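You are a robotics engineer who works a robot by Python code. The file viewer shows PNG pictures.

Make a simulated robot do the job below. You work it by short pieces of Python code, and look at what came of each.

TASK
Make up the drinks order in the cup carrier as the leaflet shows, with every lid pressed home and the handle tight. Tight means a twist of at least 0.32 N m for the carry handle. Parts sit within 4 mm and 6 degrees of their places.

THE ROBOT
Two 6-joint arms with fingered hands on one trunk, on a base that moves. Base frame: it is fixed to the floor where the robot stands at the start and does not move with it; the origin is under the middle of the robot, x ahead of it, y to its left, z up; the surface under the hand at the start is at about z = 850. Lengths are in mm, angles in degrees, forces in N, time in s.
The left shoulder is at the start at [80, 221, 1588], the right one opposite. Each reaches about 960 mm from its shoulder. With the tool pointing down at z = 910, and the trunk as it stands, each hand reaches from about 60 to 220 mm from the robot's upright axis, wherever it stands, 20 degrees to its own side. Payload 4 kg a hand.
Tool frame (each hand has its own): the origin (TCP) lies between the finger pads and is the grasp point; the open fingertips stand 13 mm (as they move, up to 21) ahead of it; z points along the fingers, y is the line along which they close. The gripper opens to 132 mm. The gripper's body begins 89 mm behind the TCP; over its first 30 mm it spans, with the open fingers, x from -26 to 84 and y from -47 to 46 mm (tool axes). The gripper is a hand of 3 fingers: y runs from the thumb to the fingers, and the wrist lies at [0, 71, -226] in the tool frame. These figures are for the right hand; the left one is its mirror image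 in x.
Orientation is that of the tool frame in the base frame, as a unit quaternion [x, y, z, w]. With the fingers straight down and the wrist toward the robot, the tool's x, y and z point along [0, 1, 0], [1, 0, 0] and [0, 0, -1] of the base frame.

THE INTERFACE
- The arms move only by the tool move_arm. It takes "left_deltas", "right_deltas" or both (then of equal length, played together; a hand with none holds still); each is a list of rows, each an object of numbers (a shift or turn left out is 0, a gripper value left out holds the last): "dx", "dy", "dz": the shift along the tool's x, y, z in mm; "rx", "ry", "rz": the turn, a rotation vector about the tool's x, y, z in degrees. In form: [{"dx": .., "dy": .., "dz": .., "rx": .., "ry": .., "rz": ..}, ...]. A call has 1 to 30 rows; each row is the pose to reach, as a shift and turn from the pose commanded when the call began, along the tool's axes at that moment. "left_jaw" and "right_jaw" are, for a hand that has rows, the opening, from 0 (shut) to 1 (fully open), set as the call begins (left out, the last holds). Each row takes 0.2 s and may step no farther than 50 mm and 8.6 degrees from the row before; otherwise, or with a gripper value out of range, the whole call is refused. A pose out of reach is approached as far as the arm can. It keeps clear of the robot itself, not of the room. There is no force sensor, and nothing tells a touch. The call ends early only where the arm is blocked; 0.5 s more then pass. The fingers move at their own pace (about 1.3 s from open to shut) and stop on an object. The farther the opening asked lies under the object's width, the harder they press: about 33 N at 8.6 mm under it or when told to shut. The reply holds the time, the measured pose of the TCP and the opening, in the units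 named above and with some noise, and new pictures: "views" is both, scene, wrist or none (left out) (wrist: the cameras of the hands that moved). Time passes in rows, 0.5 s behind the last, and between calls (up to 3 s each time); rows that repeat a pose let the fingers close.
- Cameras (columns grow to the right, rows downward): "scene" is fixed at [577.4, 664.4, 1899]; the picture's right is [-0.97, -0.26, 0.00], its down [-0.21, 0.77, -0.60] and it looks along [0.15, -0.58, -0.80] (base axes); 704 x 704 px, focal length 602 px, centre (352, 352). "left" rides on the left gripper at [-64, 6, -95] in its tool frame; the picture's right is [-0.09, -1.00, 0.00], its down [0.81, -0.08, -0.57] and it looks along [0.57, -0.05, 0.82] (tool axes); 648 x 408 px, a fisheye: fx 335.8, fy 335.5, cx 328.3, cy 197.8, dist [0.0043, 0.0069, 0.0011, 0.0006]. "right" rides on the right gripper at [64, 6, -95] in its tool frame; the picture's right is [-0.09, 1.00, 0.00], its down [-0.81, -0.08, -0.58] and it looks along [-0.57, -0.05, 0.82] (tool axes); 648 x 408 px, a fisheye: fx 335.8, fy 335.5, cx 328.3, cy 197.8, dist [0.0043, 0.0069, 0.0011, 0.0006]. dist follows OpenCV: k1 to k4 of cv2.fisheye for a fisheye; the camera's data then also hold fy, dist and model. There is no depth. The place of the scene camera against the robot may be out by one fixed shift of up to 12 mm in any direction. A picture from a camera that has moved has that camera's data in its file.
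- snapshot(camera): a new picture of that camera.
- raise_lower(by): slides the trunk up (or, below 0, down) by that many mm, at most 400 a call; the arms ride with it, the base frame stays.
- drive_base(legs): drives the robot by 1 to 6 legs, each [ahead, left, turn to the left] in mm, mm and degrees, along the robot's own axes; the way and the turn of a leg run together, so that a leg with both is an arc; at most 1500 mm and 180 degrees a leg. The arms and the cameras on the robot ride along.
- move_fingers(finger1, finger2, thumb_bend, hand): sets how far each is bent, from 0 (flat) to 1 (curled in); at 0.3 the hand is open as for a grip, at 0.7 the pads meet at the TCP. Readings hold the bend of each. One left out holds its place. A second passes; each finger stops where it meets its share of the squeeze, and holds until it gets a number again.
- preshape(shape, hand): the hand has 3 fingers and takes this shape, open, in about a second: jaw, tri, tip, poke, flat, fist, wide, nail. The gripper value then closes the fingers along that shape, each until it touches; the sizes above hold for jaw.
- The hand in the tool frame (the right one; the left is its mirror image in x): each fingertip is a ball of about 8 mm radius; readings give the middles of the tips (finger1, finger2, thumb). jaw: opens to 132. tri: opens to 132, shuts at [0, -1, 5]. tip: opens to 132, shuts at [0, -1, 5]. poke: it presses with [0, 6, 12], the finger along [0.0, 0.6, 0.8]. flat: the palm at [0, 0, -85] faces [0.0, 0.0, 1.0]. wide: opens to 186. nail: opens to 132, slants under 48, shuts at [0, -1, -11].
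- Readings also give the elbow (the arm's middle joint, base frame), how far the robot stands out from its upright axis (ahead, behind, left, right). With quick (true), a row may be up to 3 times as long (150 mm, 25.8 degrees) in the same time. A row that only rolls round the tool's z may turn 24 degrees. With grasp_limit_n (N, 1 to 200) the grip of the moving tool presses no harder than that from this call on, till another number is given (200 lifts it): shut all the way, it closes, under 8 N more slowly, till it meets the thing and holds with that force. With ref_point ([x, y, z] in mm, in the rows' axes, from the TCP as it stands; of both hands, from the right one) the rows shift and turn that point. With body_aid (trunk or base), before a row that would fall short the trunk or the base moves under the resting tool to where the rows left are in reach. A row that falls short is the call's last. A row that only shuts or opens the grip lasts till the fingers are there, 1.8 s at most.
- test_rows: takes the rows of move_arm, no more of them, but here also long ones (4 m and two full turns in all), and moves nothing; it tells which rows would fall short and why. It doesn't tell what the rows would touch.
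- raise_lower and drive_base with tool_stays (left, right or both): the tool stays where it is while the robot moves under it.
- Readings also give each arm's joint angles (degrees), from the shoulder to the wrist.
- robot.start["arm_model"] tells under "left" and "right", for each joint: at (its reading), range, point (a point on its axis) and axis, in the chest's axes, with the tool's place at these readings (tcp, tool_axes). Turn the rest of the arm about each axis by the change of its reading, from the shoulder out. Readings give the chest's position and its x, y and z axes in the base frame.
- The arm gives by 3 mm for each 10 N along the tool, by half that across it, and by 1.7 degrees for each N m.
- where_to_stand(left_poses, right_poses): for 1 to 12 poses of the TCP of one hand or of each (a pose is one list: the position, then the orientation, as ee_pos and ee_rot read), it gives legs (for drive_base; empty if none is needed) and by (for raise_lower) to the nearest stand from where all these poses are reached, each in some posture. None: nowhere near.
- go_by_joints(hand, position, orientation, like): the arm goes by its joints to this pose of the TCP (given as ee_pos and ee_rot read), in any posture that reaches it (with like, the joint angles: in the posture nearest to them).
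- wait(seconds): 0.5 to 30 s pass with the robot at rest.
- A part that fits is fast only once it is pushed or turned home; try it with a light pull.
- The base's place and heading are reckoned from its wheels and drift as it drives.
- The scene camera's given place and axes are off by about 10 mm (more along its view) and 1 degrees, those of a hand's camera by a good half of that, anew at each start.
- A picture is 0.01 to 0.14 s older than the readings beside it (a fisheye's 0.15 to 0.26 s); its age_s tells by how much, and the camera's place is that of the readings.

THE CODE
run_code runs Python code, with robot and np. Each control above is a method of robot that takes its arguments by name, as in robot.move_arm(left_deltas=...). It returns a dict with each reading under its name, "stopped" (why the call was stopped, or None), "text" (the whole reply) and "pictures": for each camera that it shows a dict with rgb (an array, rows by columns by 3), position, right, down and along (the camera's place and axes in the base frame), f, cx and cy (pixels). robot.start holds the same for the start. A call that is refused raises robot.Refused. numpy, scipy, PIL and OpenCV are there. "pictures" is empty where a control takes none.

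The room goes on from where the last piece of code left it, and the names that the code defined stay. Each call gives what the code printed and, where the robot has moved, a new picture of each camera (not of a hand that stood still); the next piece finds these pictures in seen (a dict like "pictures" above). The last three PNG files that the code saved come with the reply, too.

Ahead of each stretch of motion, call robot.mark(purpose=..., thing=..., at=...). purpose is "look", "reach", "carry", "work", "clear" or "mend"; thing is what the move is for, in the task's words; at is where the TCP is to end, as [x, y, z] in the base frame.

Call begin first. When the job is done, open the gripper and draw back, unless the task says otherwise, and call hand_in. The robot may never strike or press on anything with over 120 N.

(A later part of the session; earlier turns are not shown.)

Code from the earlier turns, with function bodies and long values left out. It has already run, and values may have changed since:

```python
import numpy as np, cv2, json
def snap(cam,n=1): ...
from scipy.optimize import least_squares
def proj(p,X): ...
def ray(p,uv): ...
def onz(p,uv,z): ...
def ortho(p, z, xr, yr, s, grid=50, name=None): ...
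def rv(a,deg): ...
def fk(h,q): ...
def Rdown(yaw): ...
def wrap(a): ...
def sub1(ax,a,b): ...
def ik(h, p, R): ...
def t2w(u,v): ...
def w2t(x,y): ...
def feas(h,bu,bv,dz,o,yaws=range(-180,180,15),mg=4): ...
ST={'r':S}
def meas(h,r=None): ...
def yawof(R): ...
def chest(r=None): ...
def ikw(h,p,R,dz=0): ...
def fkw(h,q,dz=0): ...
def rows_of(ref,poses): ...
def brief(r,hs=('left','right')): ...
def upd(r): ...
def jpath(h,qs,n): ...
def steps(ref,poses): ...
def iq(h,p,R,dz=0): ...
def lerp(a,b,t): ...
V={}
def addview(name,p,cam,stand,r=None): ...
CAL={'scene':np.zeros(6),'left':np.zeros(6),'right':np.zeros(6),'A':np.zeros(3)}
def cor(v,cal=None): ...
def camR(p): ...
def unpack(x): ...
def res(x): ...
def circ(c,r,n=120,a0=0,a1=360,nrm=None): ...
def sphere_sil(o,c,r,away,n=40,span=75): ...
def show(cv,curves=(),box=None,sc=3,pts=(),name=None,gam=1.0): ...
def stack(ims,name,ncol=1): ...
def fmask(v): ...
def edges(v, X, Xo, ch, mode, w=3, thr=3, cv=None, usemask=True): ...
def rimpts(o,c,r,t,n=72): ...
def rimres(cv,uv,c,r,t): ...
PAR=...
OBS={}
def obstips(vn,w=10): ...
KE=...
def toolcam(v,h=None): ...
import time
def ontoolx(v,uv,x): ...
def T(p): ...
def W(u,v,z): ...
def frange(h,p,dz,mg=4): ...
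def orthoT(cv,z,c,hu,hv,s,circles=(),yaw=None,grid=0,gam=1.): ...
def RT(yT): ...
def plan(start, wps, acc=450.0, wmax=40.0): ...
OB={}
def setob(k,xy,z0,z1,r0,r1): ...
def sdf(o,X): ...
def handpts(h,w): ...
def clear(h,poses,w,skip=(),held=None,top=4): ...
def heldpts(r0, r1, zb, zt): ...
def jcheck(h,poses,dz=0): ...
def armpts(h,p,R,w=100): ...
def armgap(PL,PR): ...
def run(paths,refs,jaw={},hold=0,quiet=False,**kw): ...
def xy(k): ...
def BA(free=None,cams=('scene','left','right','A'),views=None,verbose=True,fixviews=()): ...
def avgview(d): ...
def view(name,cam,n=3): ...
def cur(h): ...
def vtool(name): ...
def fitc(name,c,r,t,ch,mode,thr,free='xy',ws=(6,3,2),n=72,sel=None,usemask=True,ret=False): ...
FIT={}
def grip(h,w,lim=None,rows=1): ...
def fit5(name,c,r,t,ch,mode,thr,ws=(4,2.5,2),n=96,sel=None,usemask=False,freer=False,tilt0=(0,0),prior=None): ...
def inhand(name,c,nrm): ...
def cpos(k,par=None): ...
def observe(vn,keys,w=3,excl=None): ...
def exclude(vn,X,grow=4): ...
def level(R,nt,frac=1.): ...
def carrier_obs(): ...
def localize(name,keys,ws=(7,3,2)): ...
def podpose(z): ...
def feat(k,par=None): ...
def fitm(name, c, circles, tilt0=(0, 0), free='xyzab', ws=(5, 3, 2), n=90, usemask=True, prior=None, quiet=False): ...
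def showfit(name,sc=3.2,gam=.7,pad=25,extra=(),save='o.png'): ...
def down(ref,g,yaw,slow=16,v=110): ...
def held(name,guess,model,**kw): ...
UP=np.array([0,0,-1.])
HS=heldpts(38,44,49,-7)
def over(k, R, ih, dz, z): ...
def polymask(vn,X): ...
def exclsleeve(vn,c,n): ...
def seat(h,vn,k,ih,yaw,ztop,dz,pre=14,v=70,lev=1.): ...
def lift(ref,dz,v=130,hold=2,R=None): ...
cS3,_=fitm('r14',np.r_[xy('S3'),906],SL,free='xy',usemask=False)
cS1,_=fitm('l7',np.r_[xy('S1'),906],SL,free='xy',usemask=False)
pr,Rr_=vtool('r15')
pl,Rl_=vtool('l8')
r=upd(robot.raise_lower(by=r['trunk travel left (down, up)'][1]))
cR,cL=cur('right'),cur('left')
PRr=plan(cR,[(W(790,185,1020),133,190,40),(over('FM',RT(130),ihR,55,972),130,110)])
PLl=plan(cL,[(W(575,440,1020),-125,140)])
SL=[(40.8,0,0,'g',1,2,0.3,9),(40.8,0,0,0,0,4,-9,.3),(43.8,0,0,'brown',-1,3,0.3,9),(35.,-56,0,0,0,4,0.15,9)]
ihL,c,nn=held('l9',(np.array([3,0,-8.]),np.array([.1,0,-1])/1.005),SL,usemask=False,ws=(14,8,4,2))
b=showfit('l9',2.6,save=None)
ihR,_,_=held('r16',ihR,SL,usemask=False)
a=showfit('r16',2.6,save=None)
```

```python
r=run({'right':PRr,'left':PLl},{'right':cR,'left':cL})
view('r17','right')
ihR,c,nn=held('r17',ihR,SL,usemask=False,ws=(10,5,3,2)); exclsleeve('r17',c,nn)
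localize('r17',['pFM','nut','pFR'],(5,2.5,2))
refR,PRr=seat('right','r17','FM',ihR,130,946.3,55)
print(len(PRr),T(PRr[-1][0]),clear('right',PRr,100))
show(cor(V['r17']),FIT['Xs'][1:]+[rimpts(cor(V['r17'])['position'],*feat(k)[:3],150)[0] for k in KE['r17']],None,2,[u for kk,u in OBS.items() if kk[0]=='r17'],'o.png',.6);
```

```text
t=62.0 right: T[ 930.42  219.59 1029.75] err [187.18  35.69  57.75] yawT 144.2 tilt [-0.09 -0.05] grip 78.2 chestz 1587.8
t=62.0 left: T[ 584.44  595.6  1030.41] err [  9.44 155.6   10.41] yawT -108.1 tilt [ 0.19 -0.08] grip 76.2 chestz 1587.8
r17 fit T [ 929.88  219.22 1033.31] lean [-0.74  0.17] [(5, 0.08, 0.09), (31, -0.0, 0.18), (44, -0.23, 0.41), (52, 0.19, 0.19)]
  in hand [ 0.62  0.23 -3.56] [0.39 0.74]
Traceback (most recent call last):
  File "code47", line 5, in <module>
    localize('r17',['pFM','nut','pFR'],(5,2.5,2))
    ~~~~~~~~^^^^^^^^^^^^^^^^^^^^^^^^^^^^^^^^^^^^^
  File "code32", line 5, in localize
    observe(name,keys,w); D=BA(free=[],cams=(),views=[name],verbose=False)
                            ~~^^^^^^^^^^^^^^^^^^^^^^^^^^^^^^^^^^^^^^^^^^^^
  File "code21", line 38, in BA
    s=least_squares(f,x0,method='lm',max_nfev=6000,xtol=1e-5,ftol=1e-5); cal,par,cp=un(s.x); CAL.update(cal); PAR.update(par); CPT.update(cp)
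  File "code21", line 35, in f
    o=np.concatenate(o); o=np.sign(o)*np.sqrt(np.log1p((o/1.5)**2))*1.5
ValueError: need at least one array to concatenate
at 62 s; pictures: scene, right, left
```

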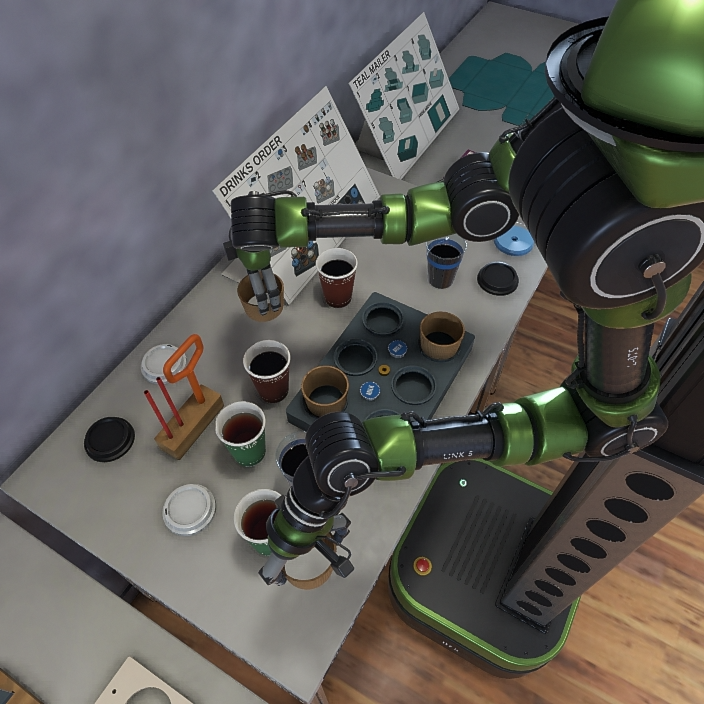

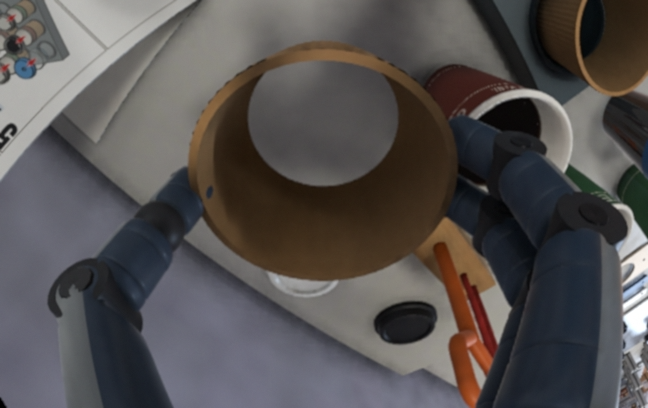

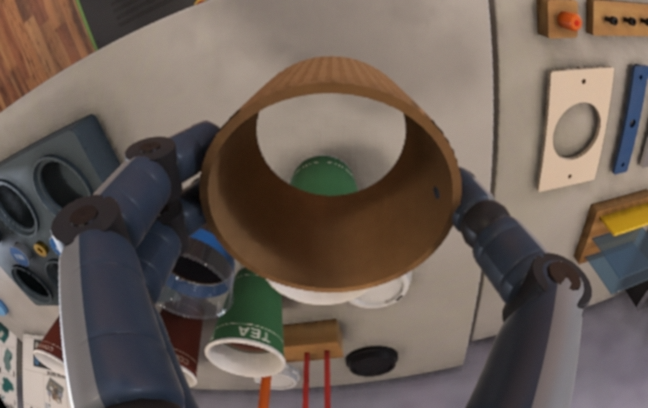

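```python
print(ST['r']['text'])
for i,(p,R) in enumerate(PLl): print(i,T(p),iq('left',p,R))
```

```text
time: 62.0
left_ee_pos: [718.1, 423.9, 1031.0]
left_ee_rot: [0.959, -0.284, 0.001, 0.0]
left_grip_width: 76.2
left_shape: jaw
left_bend: [0.47, 0.46, 0.47]
left_fingertips: [[-11.8, 45.1, 4.5], [11.5, 47.6, 4.8], [0.4, -47.8, 2.9]]
left_joint angles: [41.6, -26.1, 0.0, 126.4, -20.4, -65.4, -147.5]
left_elbow: [370.2, 207.1, 1233.4]
left hand out of reach, approached as far as the arm can: row 3 (row 3: the arm would meet the robot's body; short by 14.0 mm and 1.0 degrees)
right_ee_pos: [955.2, -27.8, 1029.2]
right_ee_rot: [-0.335, 0.942, 0.001, -0.002]
right_grip_width: 78.2
right_shape: jaw
right_bend: [0.46, 0.46, 0.47]
right_fingertips: [[12.0, 48.3, 4.0], [-12.5, 47.3, 5.3], [0.2, -48.8, 4.0]]
right_joint angles: [-33.8, 29.8, 0.0, 62.4, -37.9, -79.1, -106.9]
right_elbow: [585.6, -85.2, 1283.8]
left joints allow a turn about the tool's z of: [0.0, -70.0]
right joints allow a turn about the tool's z of: [60.0, -50.0]
trunk travel left (down, up): [-840.0, 0.0]
robot x, y, heading: [357.7, 74.0, -14.5]
stands out: [674.0, 290.0, 505.0, 319.0]
chest position: [357.6, 73.8, 1587.8]
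chest axes: [[0.9683, -0.2499, -0.0018], [0.2499, 0.9683, -0.0009], [0.0019, 0.0005, 1.0]]
0 [ 588.64  633.92 1031.6 ] [  46.09  -19.97    0.    122.08  -19.92  -67.38 -148.7 ]
1 [ 586.93  609.59 1030.15] [  42.93  -23.25    0.    124.13  -20.42  -66.39 -147.71]
2 [ 585.01  582.26 1028.51] [  38.71  -26.8     0.    126.11  -21.43  -65.36 -145.82]
3 [ 583.08  554.94 1026.88] [  33.58  -30.13    0.    127.76  -22.99  -64.6  -142.92]
4 [ 581.16  527.61 1025.24] [  27.35  -33.17    0.    129.07  -25.15  -64.34 -138.85]
5 [ 579.24  500.29 1023.61] [  19.83  -35.78    0.    130.03  -27.85  -64.88 -133.53]
6 [ 577.32  472.96 1021.97] [  10.92  -37.82    0.    130.64  -30.89  -66.54 -127.08]
7 [ 575.61  448.63 1020.52] [   1.93  -39.04    0.    130.9   -33.57  -69.11 -120.72]
8 [ 575.  440. 1020.] [  -1.45  -39.33    0.    130.92  -34.45  -70.26 -118.41]
at 62 s; pictures: none, as the robot has not moved
```

```python
def test(paths,refs):
    n=max(len(p) for p in paths.values()); paths={h:list(p)+[p[-1]]*(n-len(p)) for h,p in paths.items()}
    t=robot.test_rows(**{h+'_deltas':rows_of(refs[h],paths[h]) for h in paths})['text']
    return 'ok' if t.startswith('every row') else ' | '.join(l for l in t.split('\n') if 'fingertips' not in l)
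_run=run
def run(paths,refs,jaw={},check=True,**kw):
    if check:
        t=test(paths,refs); assert t=='ok',t
    r=_run(paths,refs,jaw,**kw)
    bad=[l for l in r['text'].split('\n') if 'reach' in l or 'block' in l]
    if bad or r['stopped']: raise RuntimeError(str(bad)+str(r['stopped']))
    return r
cR,cL=cur('right'),cur('left')
PRr=plan(cR,[(W(790,185,1020),133,190,40),(over('FM',RT(130),ihR,55,972),130,110)])
for wps in ([(W(640,560,1045),-108,140,30),(W(640,440,1045),-122,140)],[(W(620,560,1040),-105,140,30),(W(620,430,1040),-118,140)]):
    PLl=plan(cL,wps); print(test({'right':PRr,'left':PLl},{'right':cR,'left':cL}),jcheck('left',PLl),clear('left',PLl,80,held=HS),armgap(PLl,PRr))
```

```text
ok margin 18 maxstep 6 elbow z 1226 q [  -2.  -28.    0.  129.  -34.  -80. -122.] {'C1': 16, 'G1': 22, 'slFL': 106, 'G2': 106} 75
left hand would fall short: row 4, 5, 6, 7, 8 (row 4: the arm would meet the robot's body; short by 27.0 mm and 2.0 degrees; another posture of the arm reaches the last pose; with body_aid the robot looks for a place from which the rows are in reach) margin 17 maxstep 8 elbow z 1231 q [  -6.  -30.    0.  130.  -37.  -83. -114.] {'C1': 11, 'G1': 22, 'carrier': 107, 'ringNL': 108} 73
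at 62 s; pictures: scene
```

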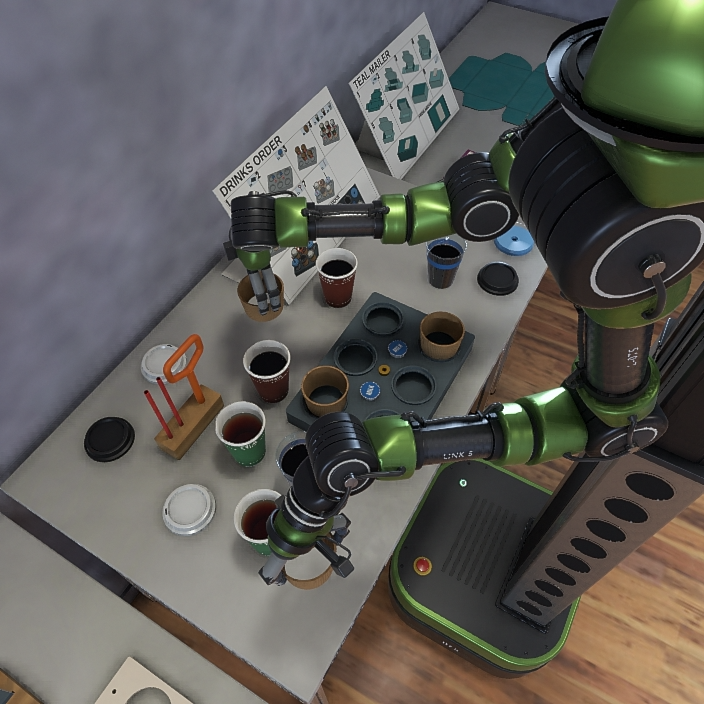

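```python
PLl=plan(cL,[(W(642,560,1047),-108,140,30),(W(642,440,1047),-122,140)])
r=run({'right':PRr,'left':PLl},{'right':cR,'left':cL})
view('r17','right')
ihR,c,nn=held('r17',ihR,SL,usemask=False,ws=(10,5,3,2)); exclsleeve('r17',c,nn)
localize('r17',['pFM','nut','pFR'],(5,2.5,2))
refR,PRr=seat('right','r17','FM',ihR,130,946.3,55)
print(len(PRr),T(PRr[-1][0]),clear('right',PRr,100))
show(cor(V['r17']),FIT['Xs'][1:]+[rimpts(cor(V['r17'])['position'],*feat(k)[:3],150)[0] for k in KE['r17']],None,2,[u for kk,u in OBS.items() if kk[0]=='r17'],'o.png',.6);
```

```text
t=64.9 right: T[740.95 184.36 971.71] err [-1.65  0.98 -0.29] yawT 130.2 tilt [-0.42  0.17] grip 78.2 chestz 1588.1
t=64.9 left: T[ 643.66  439.88 1046.84] err [ 1.66 -0.12 -0.16] yawT -122.0 tilt [ 0.34 -0.27] grip 76.2 chestz 1588.1
r17 fit T [740.29 184.18 975.68] lean [0.29 0.31] [(14, 0.16, 0.23), (32, -0.02, 0.06), (44, -0.06, 0.24), (10, -0.09, 0.1)]
  in hand [ 0.64  0.31 -3.97] [-0.21  0.45]
r17 corr [-0.64 -2.16  0.22  0.03  0.01 -0.  ] {'pFM': (33, 0.28), 'nut': (14, 0.44), 'pFR': (17, 0.1)}
4 [743.4  183.06 942.33] {'slFL': 16, 'M1': 27, 'ringFM': 36, 'carrier': 40}
at 65 s; pictures: scene, right, left, o.png
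```

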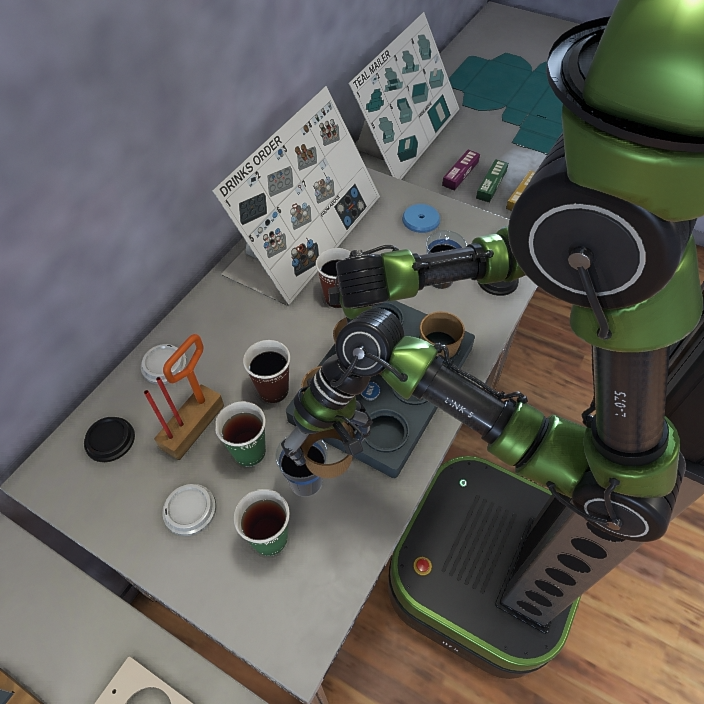

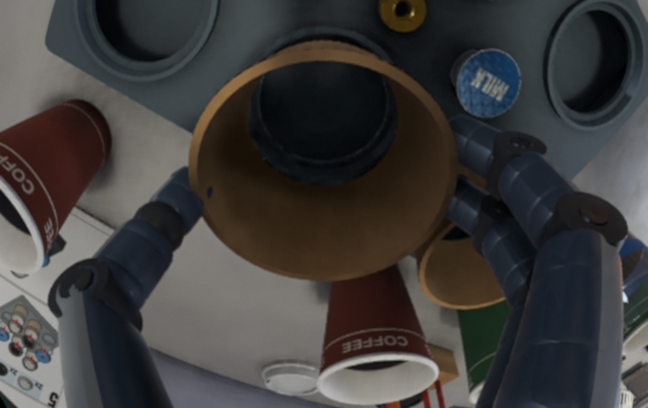

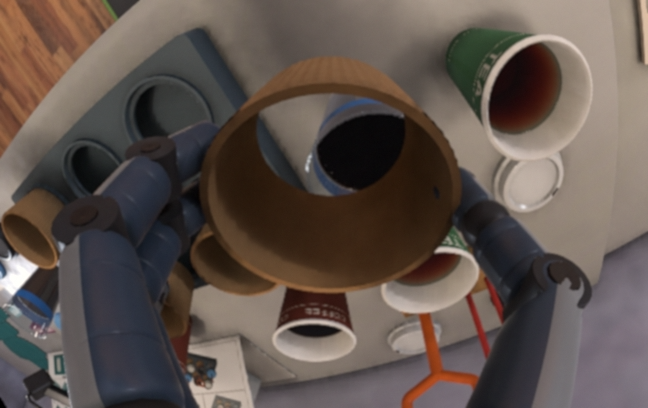

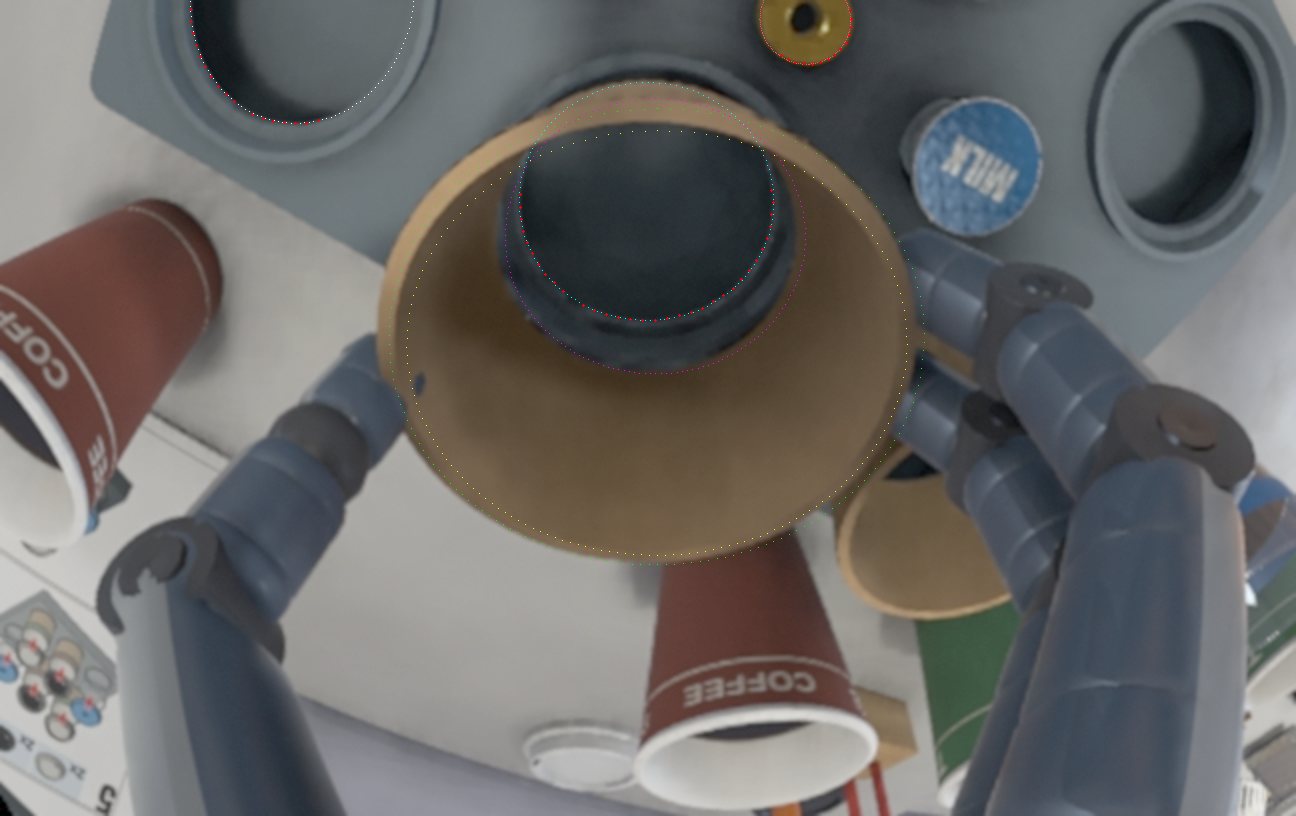

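```python
r=run({'right':PRr},{'right':refR})
view('r18','right'); ih2,c,nn=held('r18',ihR,SL,usemask=False); print(w2t(*cpos('FM')))
assert np.linalg.norm(ih2[0]-ihR[0])<2 and c[2]<949
cR=cur('right'); setob('slFM',cpos('FM'),889,946.5,38,44)
robot.mark(purpose='clear',thing='sleeve',at=list(map(float,cR[0]+[0,0,50])))
r=run({'right':lift(cR,50)},{'right':cR},jaw={'right':102})
cR,cL=cur('right'),cur('left')
PRr=plan(cR,[(W(790,120,1025),128,170,40),(np.r_[xy('R2'),1015],125,170)])
PLl=plan(cL,[(W(625,300,1030),-132,170,50),(W(611,200,1010),-138,150,20),(over('NM',RT(-138),ihL,55,968),-138,100)])
print(len(PRr),len(PLl),test({'right':PRr,'left':PLl},{'right':cR,'left':cL}),jcheck('right',PRr),jcheck('left',PLl),clear('right',PRr,102),clear('left',PLl,80,held=HS),armgap(PLl,PRr))
print(clear('left',[(over('NM',RT(-138),ihL,55,z),RT(-138)) for z in (968,934)],100))
```

```text
t=66.1 right: T[744.7  185.09 942.18] err [ 1.29  2.02 -0.15] yawT 129.7 tilt [0.32 0.41] grip 78.2 chestz 1588.1
r18 fit T [744.   184.92 946.06] lean [-0.77  0.09] [(15, -0.01, 0.08), (32, 0.01, 0.09), (51, -0.0, 0.29), (45, -0.01, 0.14)]
  in hand [ 0.6   0.33 -3.89] [0.03 0.67]
[742.73 182.86]
t=68.7 right: T[744.95 184.38 992.39] err [ 0.25 -0.71  0.21] yawT 129.7 tilt [0.35 0.55] grip 101.5 chestz 1588.1
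8 11 ok margin 17 maxstep 4 elbow z 1218 q [ -19.   11.    0.   87.  -38.  -87. -107.] margin 14 maxstep 9 elbow z 1215 q [-58. -13.   0. 106. -40. -98. -84.] {'R2': 36, 'slFM': 37, 'slFL': 44, 'M1': 80} {'C1': 12, 'ringNM': 24, 'nut': 27, 'carrier': 30} 27
{'M1': 20, 'slNR': 24, 'ringNM': 28, 'carrier': 32}
at 69 s; pictures: scene, right
```

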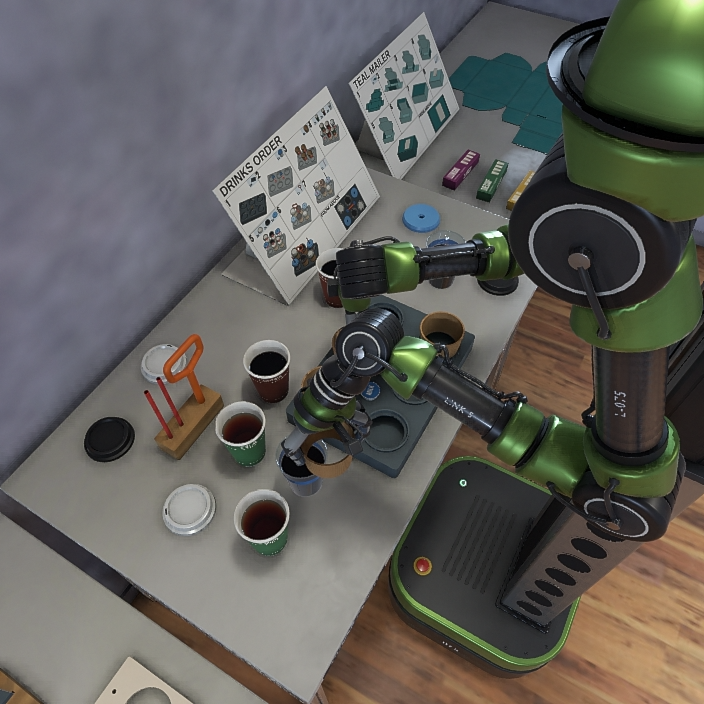

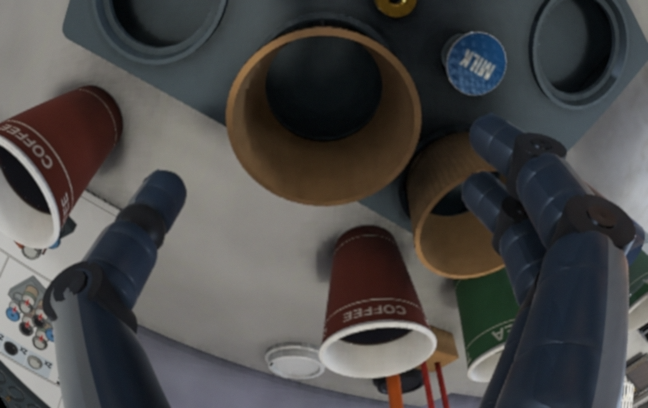

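```python
view('r19','right')
robot.mark(purpose='carry',thing='last sleeve',at=list(map(float,np.r_[cpos('NM'),935])))
r=run({'right':PRr,'left':[cL]+PLl},{'right':cR,'left':cL},jaw={'right':104})
view('l10','left'); view('r20','right')
ihL,c,nn=held('l10',ihL,SL,usemask=False,ws=(10,5,3,2)); exclsleeve('l10',c,nn)
localize('l10',['pNM','nut','pNL','pFR'],(5,2.5,2))
refL,PLl=seat('left','l10','NM',ihL,-138,946.3,55)
print(len(PLl),T(PLl[-1][0]),clear('left',PLl,100))
show(cor(V['l10']),[rimpts(cor(V['l10'])['position'],*feat(k)[:3],150)[0] for k in KE['l10']],None,1.6,[u for kk,u in OBS.items() if kk[0]=='l10'],'o.png',.6);
```

```text
t=71.7 right: T[ 873.81   36.85 1015.27] err [-0.33  1.32  0.27] yawT 125.3 tilt [-0.19 -0.33] grip 103.6 chestz 1588.5
t=71.7 left: T[609.93 184.51 967.18] err [ 0.01  1.21 -0.82] yawT -138.0 tilt [-0.2  0.1] grip 76.5 chestz 1588.5
l10 fit T [611.73 182.45 978.55] lean [ 1.   -2.09] [(28, -0.28, 0.28), (28, -0.03, 0.2), (34, 0.1, 0.16), (35, 0.11, 0.12)]
  in hand [  2.7    0.05 -11.38] [2.02 0.73]
l10 corr [-0.43 -1.89  0.77 -0.04 -0.01  0.12] {'pNM': (28, 0.24), 'pNL': (14, 0.29), 'pFR': (31, 0.1)}
5 [609.02 184.87 934.83] {'M1': 20, 'slNR': 26, 'ringNM': 28, 'carrier': 32}
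at 72 s; pictures: scene, right, left, o.png
```

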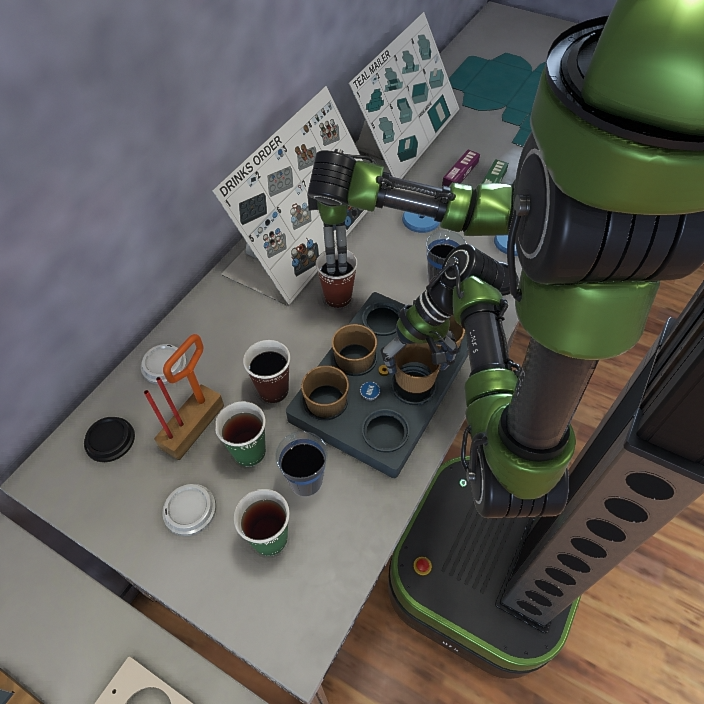

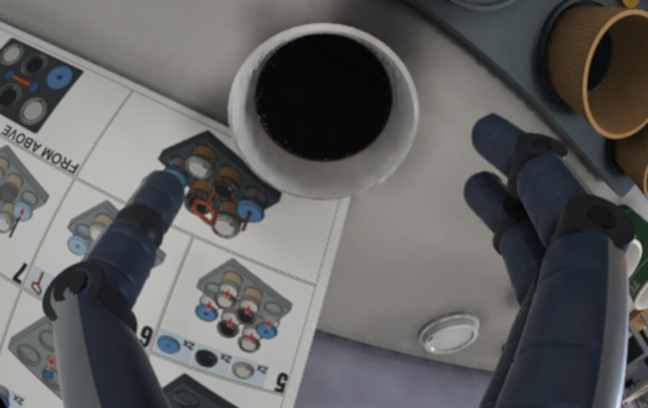

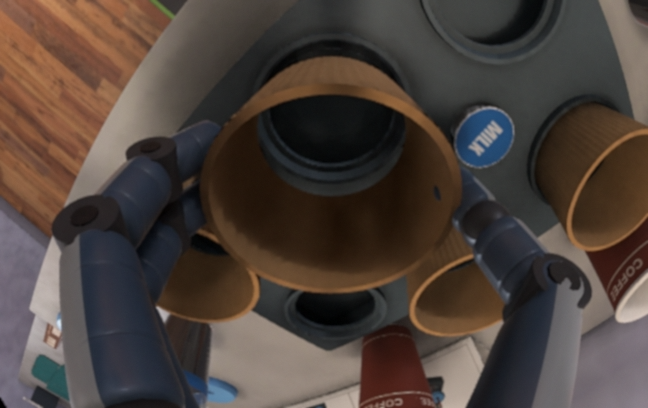

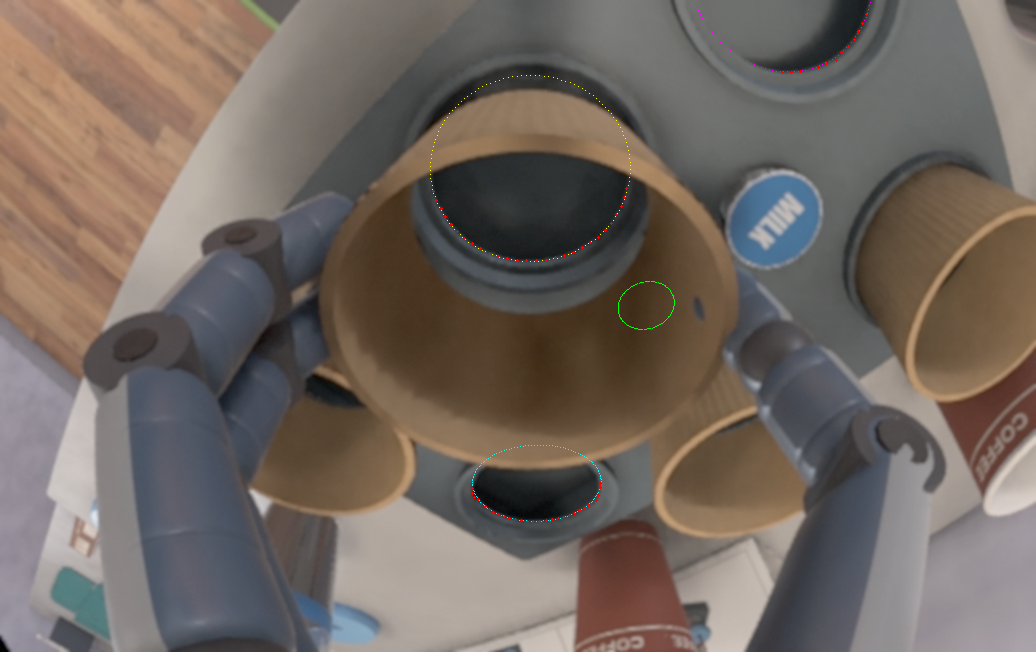

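```python
r=run({'left':PLl},{'left':refL})
view('l11','left'); ih2,c,nn=held('l11',ihL,SL,usemask=False); print(w2t(*cpos('NM')))
assert np.linalg.norm(ih2[0]-ihL[0])<2 and c[2]<949.5
cL=cur('left'); setob('slNM',cpos('NM'),889,946.5,38,44)
robot.mark(purpose='clear',thing='sleeve',at=list(map(float,cL[0]+[0,0,55])))
r=run({'left':lift(cL,55)},{'left':cL},jaw={'left':102})
view('l12','left'); view('r20','right')
localize('l12',['pNL','pFR','nut'],(5,2.5,2))
SLC={}
for k in ('NM','NR','FM','FL'):
    c,nn=fitm('l12',np.r_[cpos(k),946.5],SL[:3],free='xyzab' if k=='NM' else 'xy',ws=(4,2.5,2)); SLC[k]=c; print('   ',k,T(c)[:2]-w2t(*cpos(k)))
cv=cor(V['r20']); r2=xy('R2')
x=fitc('r20',*feat('R2'),free='xyz'); print(T(x[:3]),FIT['q'])
show(cv,[FIT['X'],circ(x[:3],38.5,150)],(210,10,440,215),5,[FIT['uv']],'o.png',.8);
```

```text
t=73.0 left: T[607.9  184.84 934.32] err [-1.12 -0.03 -0.52] yawT -138.0 tilt [ 0.74 -1.67] grip 76.4 chestz 1588.5
l11 fit T [609.45 183.19 945.96] lean [ 0.31 -0.43] [(30, -0.26, 0.26), (28, -0.01, 0.1), (48, 0.16, 0.23), (27, 0.07, 0.18)]
  in hand [  2.62   0.07 -11.57] [2.27 0.62]
[610.63 183.23]
t=75.7 left: T[607.95 186.14 989.36] err [0.06 1.3  0.04] yawT -138.0 tilt [ 0.84 -1.67] grip 101.8 chestz 1588.5
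l12 corr [-0.23 -1.48 -0.7   0.1   0.04  0.1 ] {'pNL': (14, 0.53), 'pFR': (30, 0.18), 'nut': (9, 0.34)}
l12 fit T [609.3  181.57 946.75] lean [0.61 0.16] [(36, -0.14, 0.14), (35, 0.0, 0.09), (42, 0.14, 0.16)]
    NM [-1.33 -1.66]
l12 fit T [609.53  67.83 946.5 ] lean [0. 0.] [(25, 0.07, 0.23), (24, 0.04, 0.1), (25, 0.02, 0.08)]
    NR [-0.77  0.2 ]
l12 fit T [744.27 183.94 946.5 ] lean [0. 0.] [(28, -0.34, 0.34), (27, -0.04, 0.06), (28, 0.29, 0.29)]
    FM [1.54 1.08]
l12 fit T [740.88 297.53 946.5 ] lean [0. 0.] [(31, -0.75, 0.75), (45, -0.06, 0.1), (30, 0.18, 0.2)]
    FL [-2.17 -0.93]
[872.13  35.07 965.03] (57, 0.2)
at 76 s; pictures: scene, left, o.png
```

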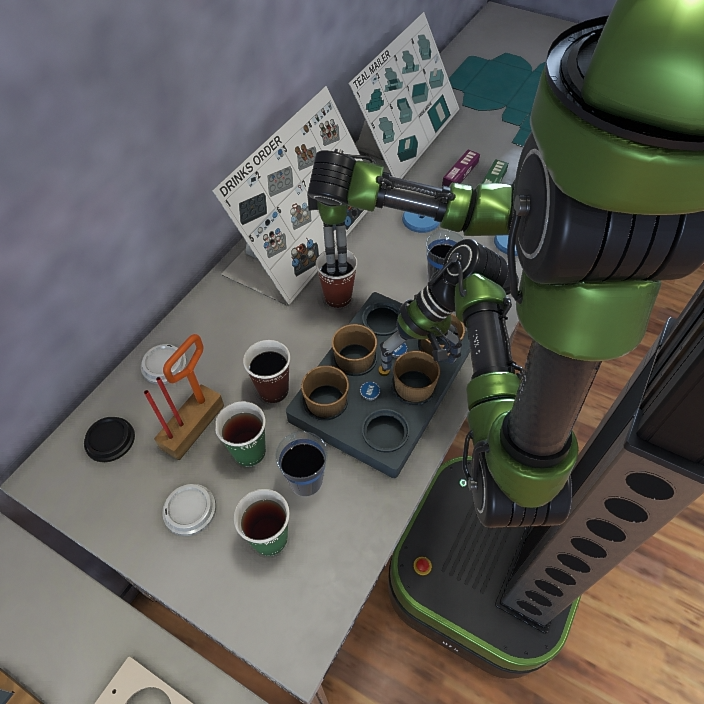

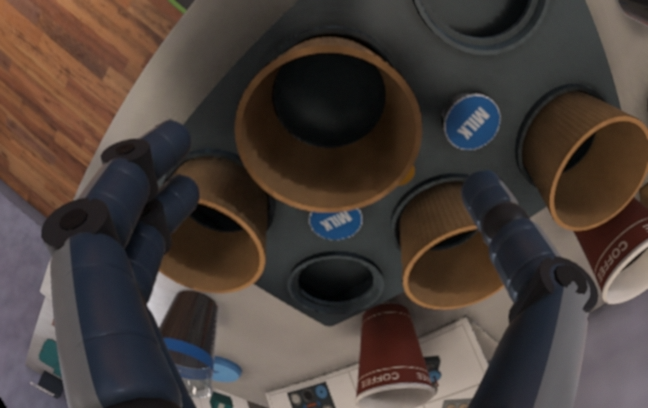

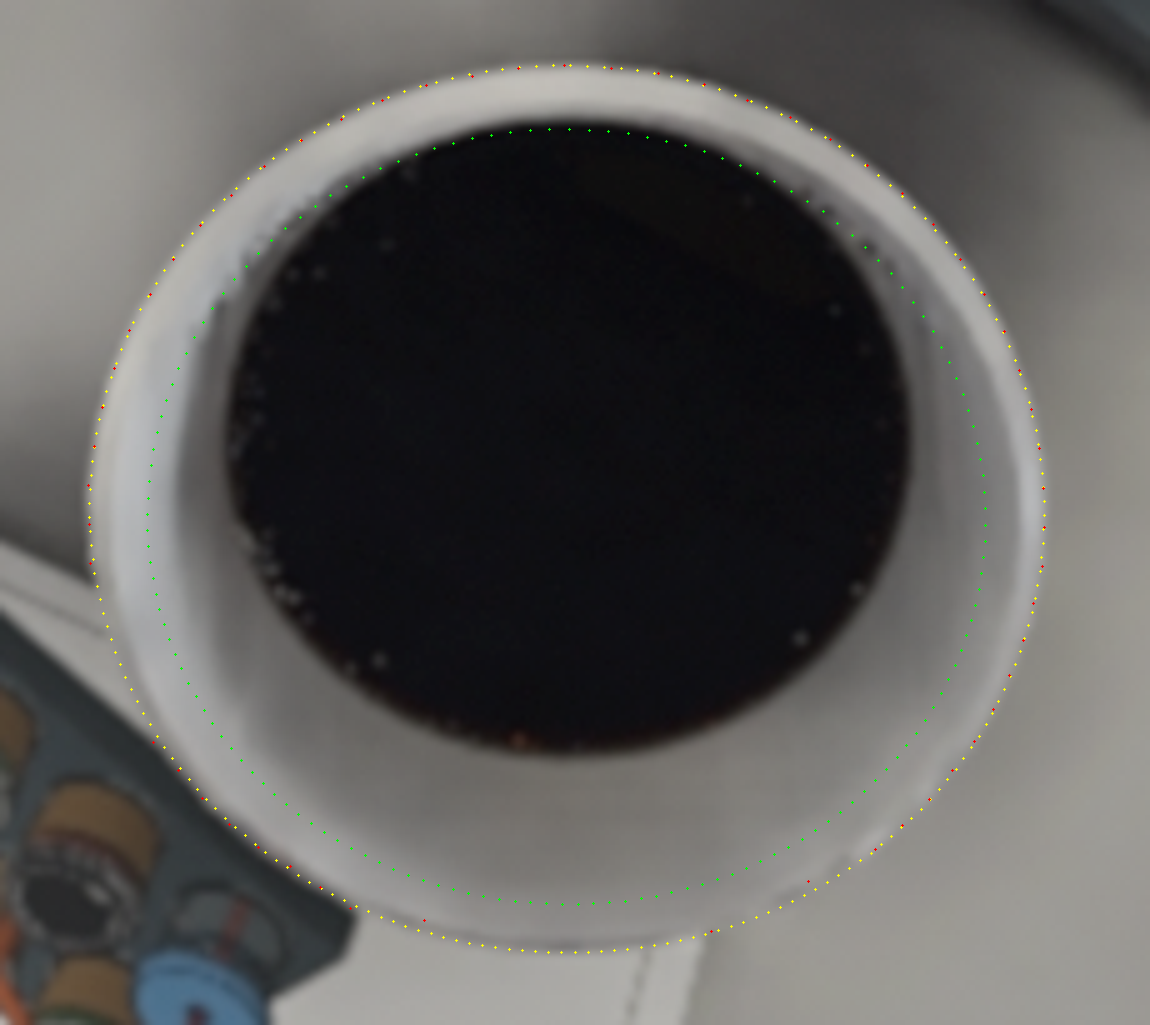

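```python
KE['r20']=['R2']; observe('r20',KE['r20'],4)
for n,ks in (('r9',['S4','R2']),('l2',['S2','pNL','pFL']),('r14',['S3','R1']),('l7',['S1','G1','G2']),('r19',['R1','pNL','pFR']),('r13',['pFR','pFM','nut']),('l6',['pNM','nut','G2','R1'])):
    KE[n]=ks; observe(n,ks,5)
for n in ('l2','l7','l12','r9','r14'): obstips(n,4)
FREE=[k for k in PAR if k not in('pu','pv','rnh')]
t0=time.time(); D=BA(free=FREE,verbose=False)
for n in KE: observe(n,KE[n],2 if n!='s0' else 1.5)
D=BA(free=FREE); carrier_obs(); print(time.time()-t0)
print({n:CAL[n][:3].round(1).tolist() for n in V if n in CAL})
r1=xy('R1'); g1=xy('G1')
a=show(cor(V['r19']),[circ(np.r_[r1,850],r,150) for r in (27,30)]+[circ(np.r_[r1,958],r,150) for r in (40,)],(300,210,450,390),4.5,gam=.7)
b=show(cor(V['l7']),[circ(np.r_[g1,850],r,150) for r in (27,30)]+[circ(np.r_[g1,958],r,150) for r in (40,)],(170,140,320,320),4.5,gam=.7)
stack([a,b],'o.png',2)
```

```text
scene [-3.83 -3.41  9.99  1.46  0.36 -0.12] +- [1.62 1.5  0.97 0.07 0.08 0.06]
left [-1.55  0.85 -2.63  0.42 -0.23 -0.35] +- [0.26 0.35 0.56 0.04 0.05 0.05]
right [ 1.87  1.32  4.98  0.44 -0.14  0.11] +- [0.22 0.34 0.54 0.04 0.04 0.05]
A [ 2.27 -1.93  0.4 ] +- [0.6  1.   0.07]
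{'cx': 701.1, 'cy': 2.4, 'cyaw': -15.3, 'dh': 57.9, 'ztop': 890.0, 'rhole': 16.3, 'znut': 898.5, 'rnut': 11.0, 'zpod': 877.6, 'rpod': 18.3, 'zcup': 964.4, 'rcup': 41.6, 'tcup': 2.4, 'zsl': 905.8, 'rsl': 42.1, 'M1x': 869.2, 'M1y': -15.7, 'M2x': 896.8, 'M2y': -86.3, 'G1x': 817.2, 'G1y': 366.4, 'G2x': 910.6, 'G2y': 220.2, 'R1x': 912.0, 'R1y': 78.6, 'R2x': 852.9, 'R2y': -191.4, 'S1x': 734.7, 'S1y': 468.4, 'S2x': 674.0, 'S2y': 260.8, 'S3x': 1024.2, 'S3y': -29.4, 'S4x': 785.8, 'S4y': -331.3, 'rtip': 7.5, 'rthumb': 8.4, 'rp': 35.2, 'zp': 887.2, 'zr': 897.9, 'rr': 42.5}
64.10704755783081
{'r0': [0.1, -0.0, 0.3], 'rA': [0.2, 0.0, -0.1], 'lA': [-0.3, 0.0, -0.2], 'rB': [-2.0, -0.5, 1.1], 'lB': [-1.6, -0.6, 1.0], 'r1': [1.1, 0.3, -0.0], 'l1': [-0.3, 0.9, 0.4], 'r2': [0.3, 0.3, -0.6], 'r3': [2.0, 0.5, 0.6], 'r4': [0.4, -0.0, -0.1], 'r5': [0.2, 0.4, -1.2], 'r6': [0.3, 0.6, -0.1], 'r8': [0.0, 1.6, -1.0], 'r9': [0.2, -0.4, 0.9], 'l2': [0.4, 0.1, 0.1], 'r11': [-0.7, -1.5, 1.0], 'l4': [0.6, 0.4, 0.5], 'r12': [-0.7, -0.3, 0.5], 'l5': [-0.2, -0.7, -0.8], 'r13': [-0.6, 0.3, 0.4], 'l6': [0.1, -0.2, -1.5], 'r14': [0.8, 0.2, -0.0], 'l7': [0.6, 0.8, 0.5], 'r17': [-0.6, -1.7, 0.2], 'r19': [-0.7, 0.5, -1.9], 'l10': [-0.6, -0.6, 1.0], 'r20': [1.4, 0.3, -0.5], 'l12': [-0.5, -0.7, -0.4]}
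at 76 s; pictures: o.png
```

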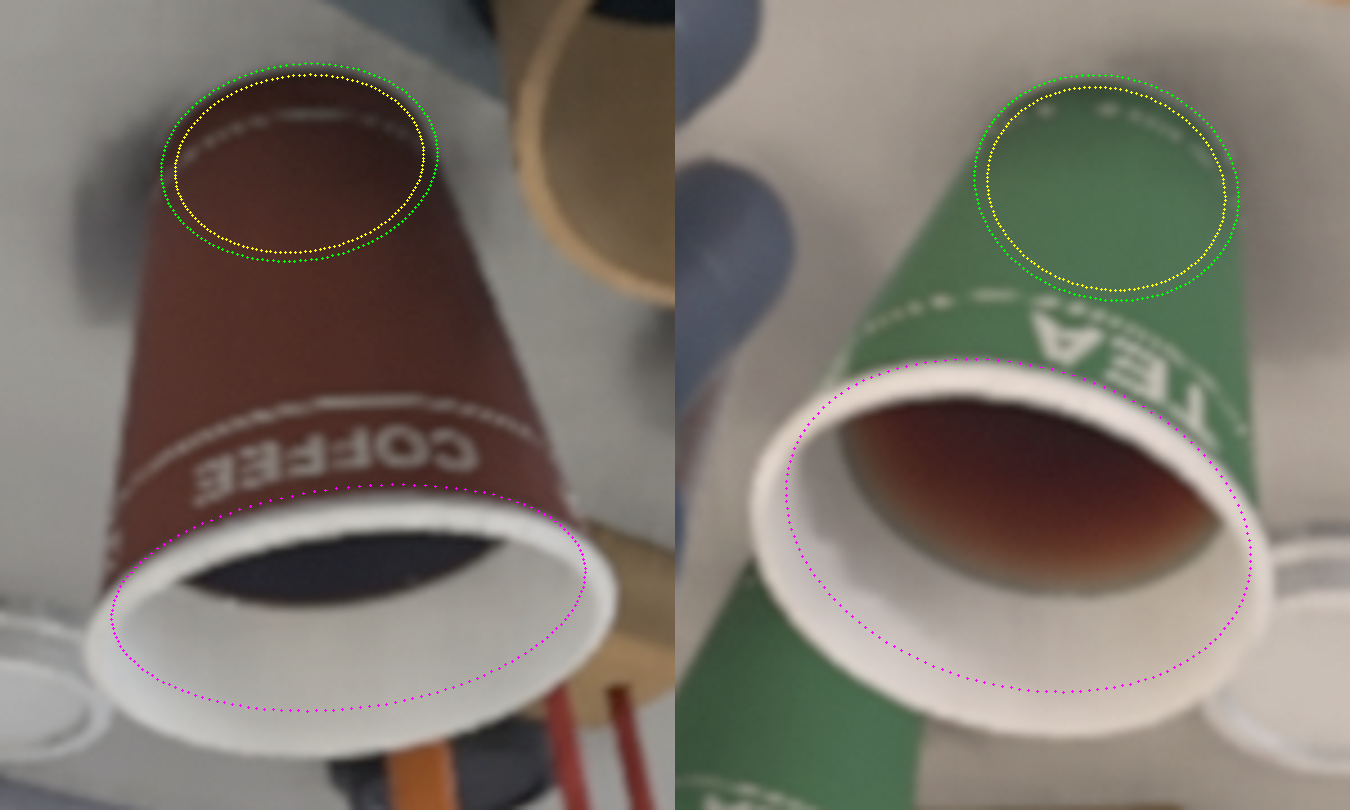

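```python
c1=t2w(693.5,450); c2=t2w(695,-123)
def cupcurves(c,zr=972,rr=45.): return [circ(np.r_[c,zr],rr,150),circ(np.r_[c,850],29,100),circ(np.r_[c,940],38,150)]
ims=[]
for n,c,b,s in (('l1',c1,(265,95,415,255),3.4),('r0',c2,(280,0,540,175),2.1),('s0',c1,(272,428,334,500),7.5),('s0',c2,(418,225,476,292),8),('l2',c1,(390,160,540,375),2.5),('rA',c2,(150,90,265,215),4.3)):
    ims.append(show(cor(V[n]),cupcurves(c),b,s,gam=.8))
stack(ims,'o.png',3)
```

```text
at 76 s; pictures: o.png
```

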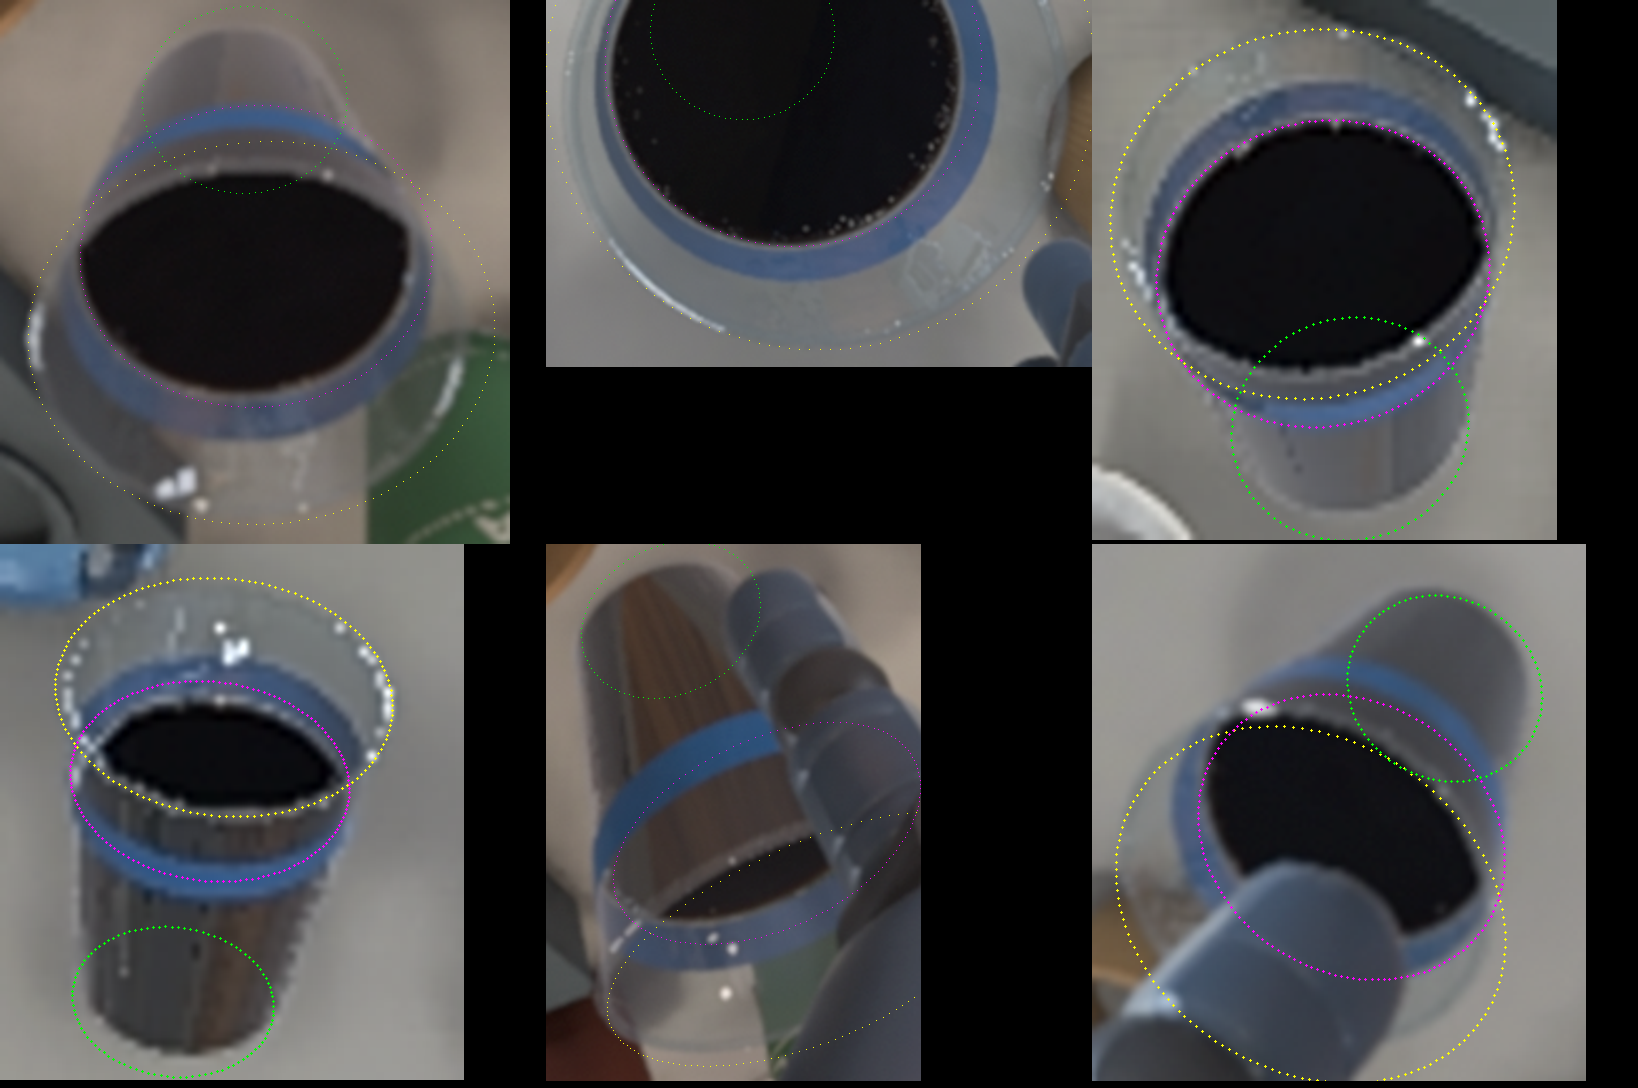

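```python
cp=dict(C1x=t2w(694,448)[0],C1y=t2w(694,448)[1],C2x=t2w(695,-128)[0],C2y=t2w(695,-128)[1],zb=946.,rb=39.,zl=934.,rl=36.,zi=965.,ri=39.5,zb2=934.,rb2=38.)
vs_=[('l1','C1'),('s0','C1'),('l2','C1'),('r0','C2'),('s0','C2'),('rA','C2'),('lA','C1')]
FE=[('zb','rb','blue',-1,3,.05,9),('zl','rl','g',1,5,.1,9),('zi','ri','g',1,5,-9,None),('zb2','rb2','blue',-1,3,-9,None)]
for w in (6,4,2.5,2):
    O=[]
    for n,k in vs_:
        cv=cor(V[n])
        for zk,rk,ch,mode,thr,lo,hi in FE:
            c=np.array([cp[k+'x'],cp[k+'y'],cp[zk]]); X,Xo,_=rimpts(cv['position'],c,cp[rk],0,72); uv,idx=edges(V[n],X,Xo,ch,mode,w,thr,cv)
            d=X[idx]-cv['position']; s=(d*(X[idx]-c)/cp[rk]).sum(1)/np.abs(d[:,2]); smin=((X-cv['position'])*(X-c)/cp[rk]).sum(1).min()/abs(cv['position'][2]-c[2])
            m=(s>lo)&(s<(hi if hi is not None else min(-.15,smin*.72)))
            if m.sum()>4: O.append((cv,uv[m],k,zk,rk))
    ks=list(cp)
    def f(x):
        p=dict(zip(ks,x)); return np.concatenate([rimres(cv,uv,np.array([p[k+'x'],p[k+'y'],p[zk]]),p[rk],0) for cv,uv,k,zk,rk in O])
    s=least_squares(f,[cp[k] for k in ks],loss='cauchy',f_scale=max(.5,w/4)); cp=dict(zip(ks,s.x))
print({k:round(float(v),1) for k,v in cp.items()},np.median(abs(s.fun)),w2t(cp['C1x'],cp['C1y']),w2t(cp['C2x'],cp['C2y']))
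ims=[]
for n,k,b,sc in (('l1','C1',(265,95,415,255),3.4),('r0','C2',(280,0,540,175),2.1),('l2','C1',(390,160,540,375),2.5)):
    c=np.array([cp[k+'x'],cp[k+'y']]); cv=cor(V[n])
    ims.append(show(cv,[rimpts(cv['position'],np.r_[c,964.4],41.6,2.4,150)[0],circ(np.r_[c,850],27,100)]+[circ(np.r_[c,cp[a]],cp[b_],150) for a,b_,*_ in FE],b,sc,gam=.8))
stack(ims,'o.png',3)
```

```text
{'C1x': 788.2, 'C1y': 249.6, 'C2x': 639.5, 'C2y': -303.4, 'zb': 943.2, 'rb': 40.3, 'zl': 927.9, 'rl': 37.8, 'zi': 966.5, 'ri': 41.9, 'zb2': 929.2, 'rb2': 38.9} 0.20809733821576826 [696.75 445.09] [ 696.28 -127.57]
at 76 s; pictures: o.png
```

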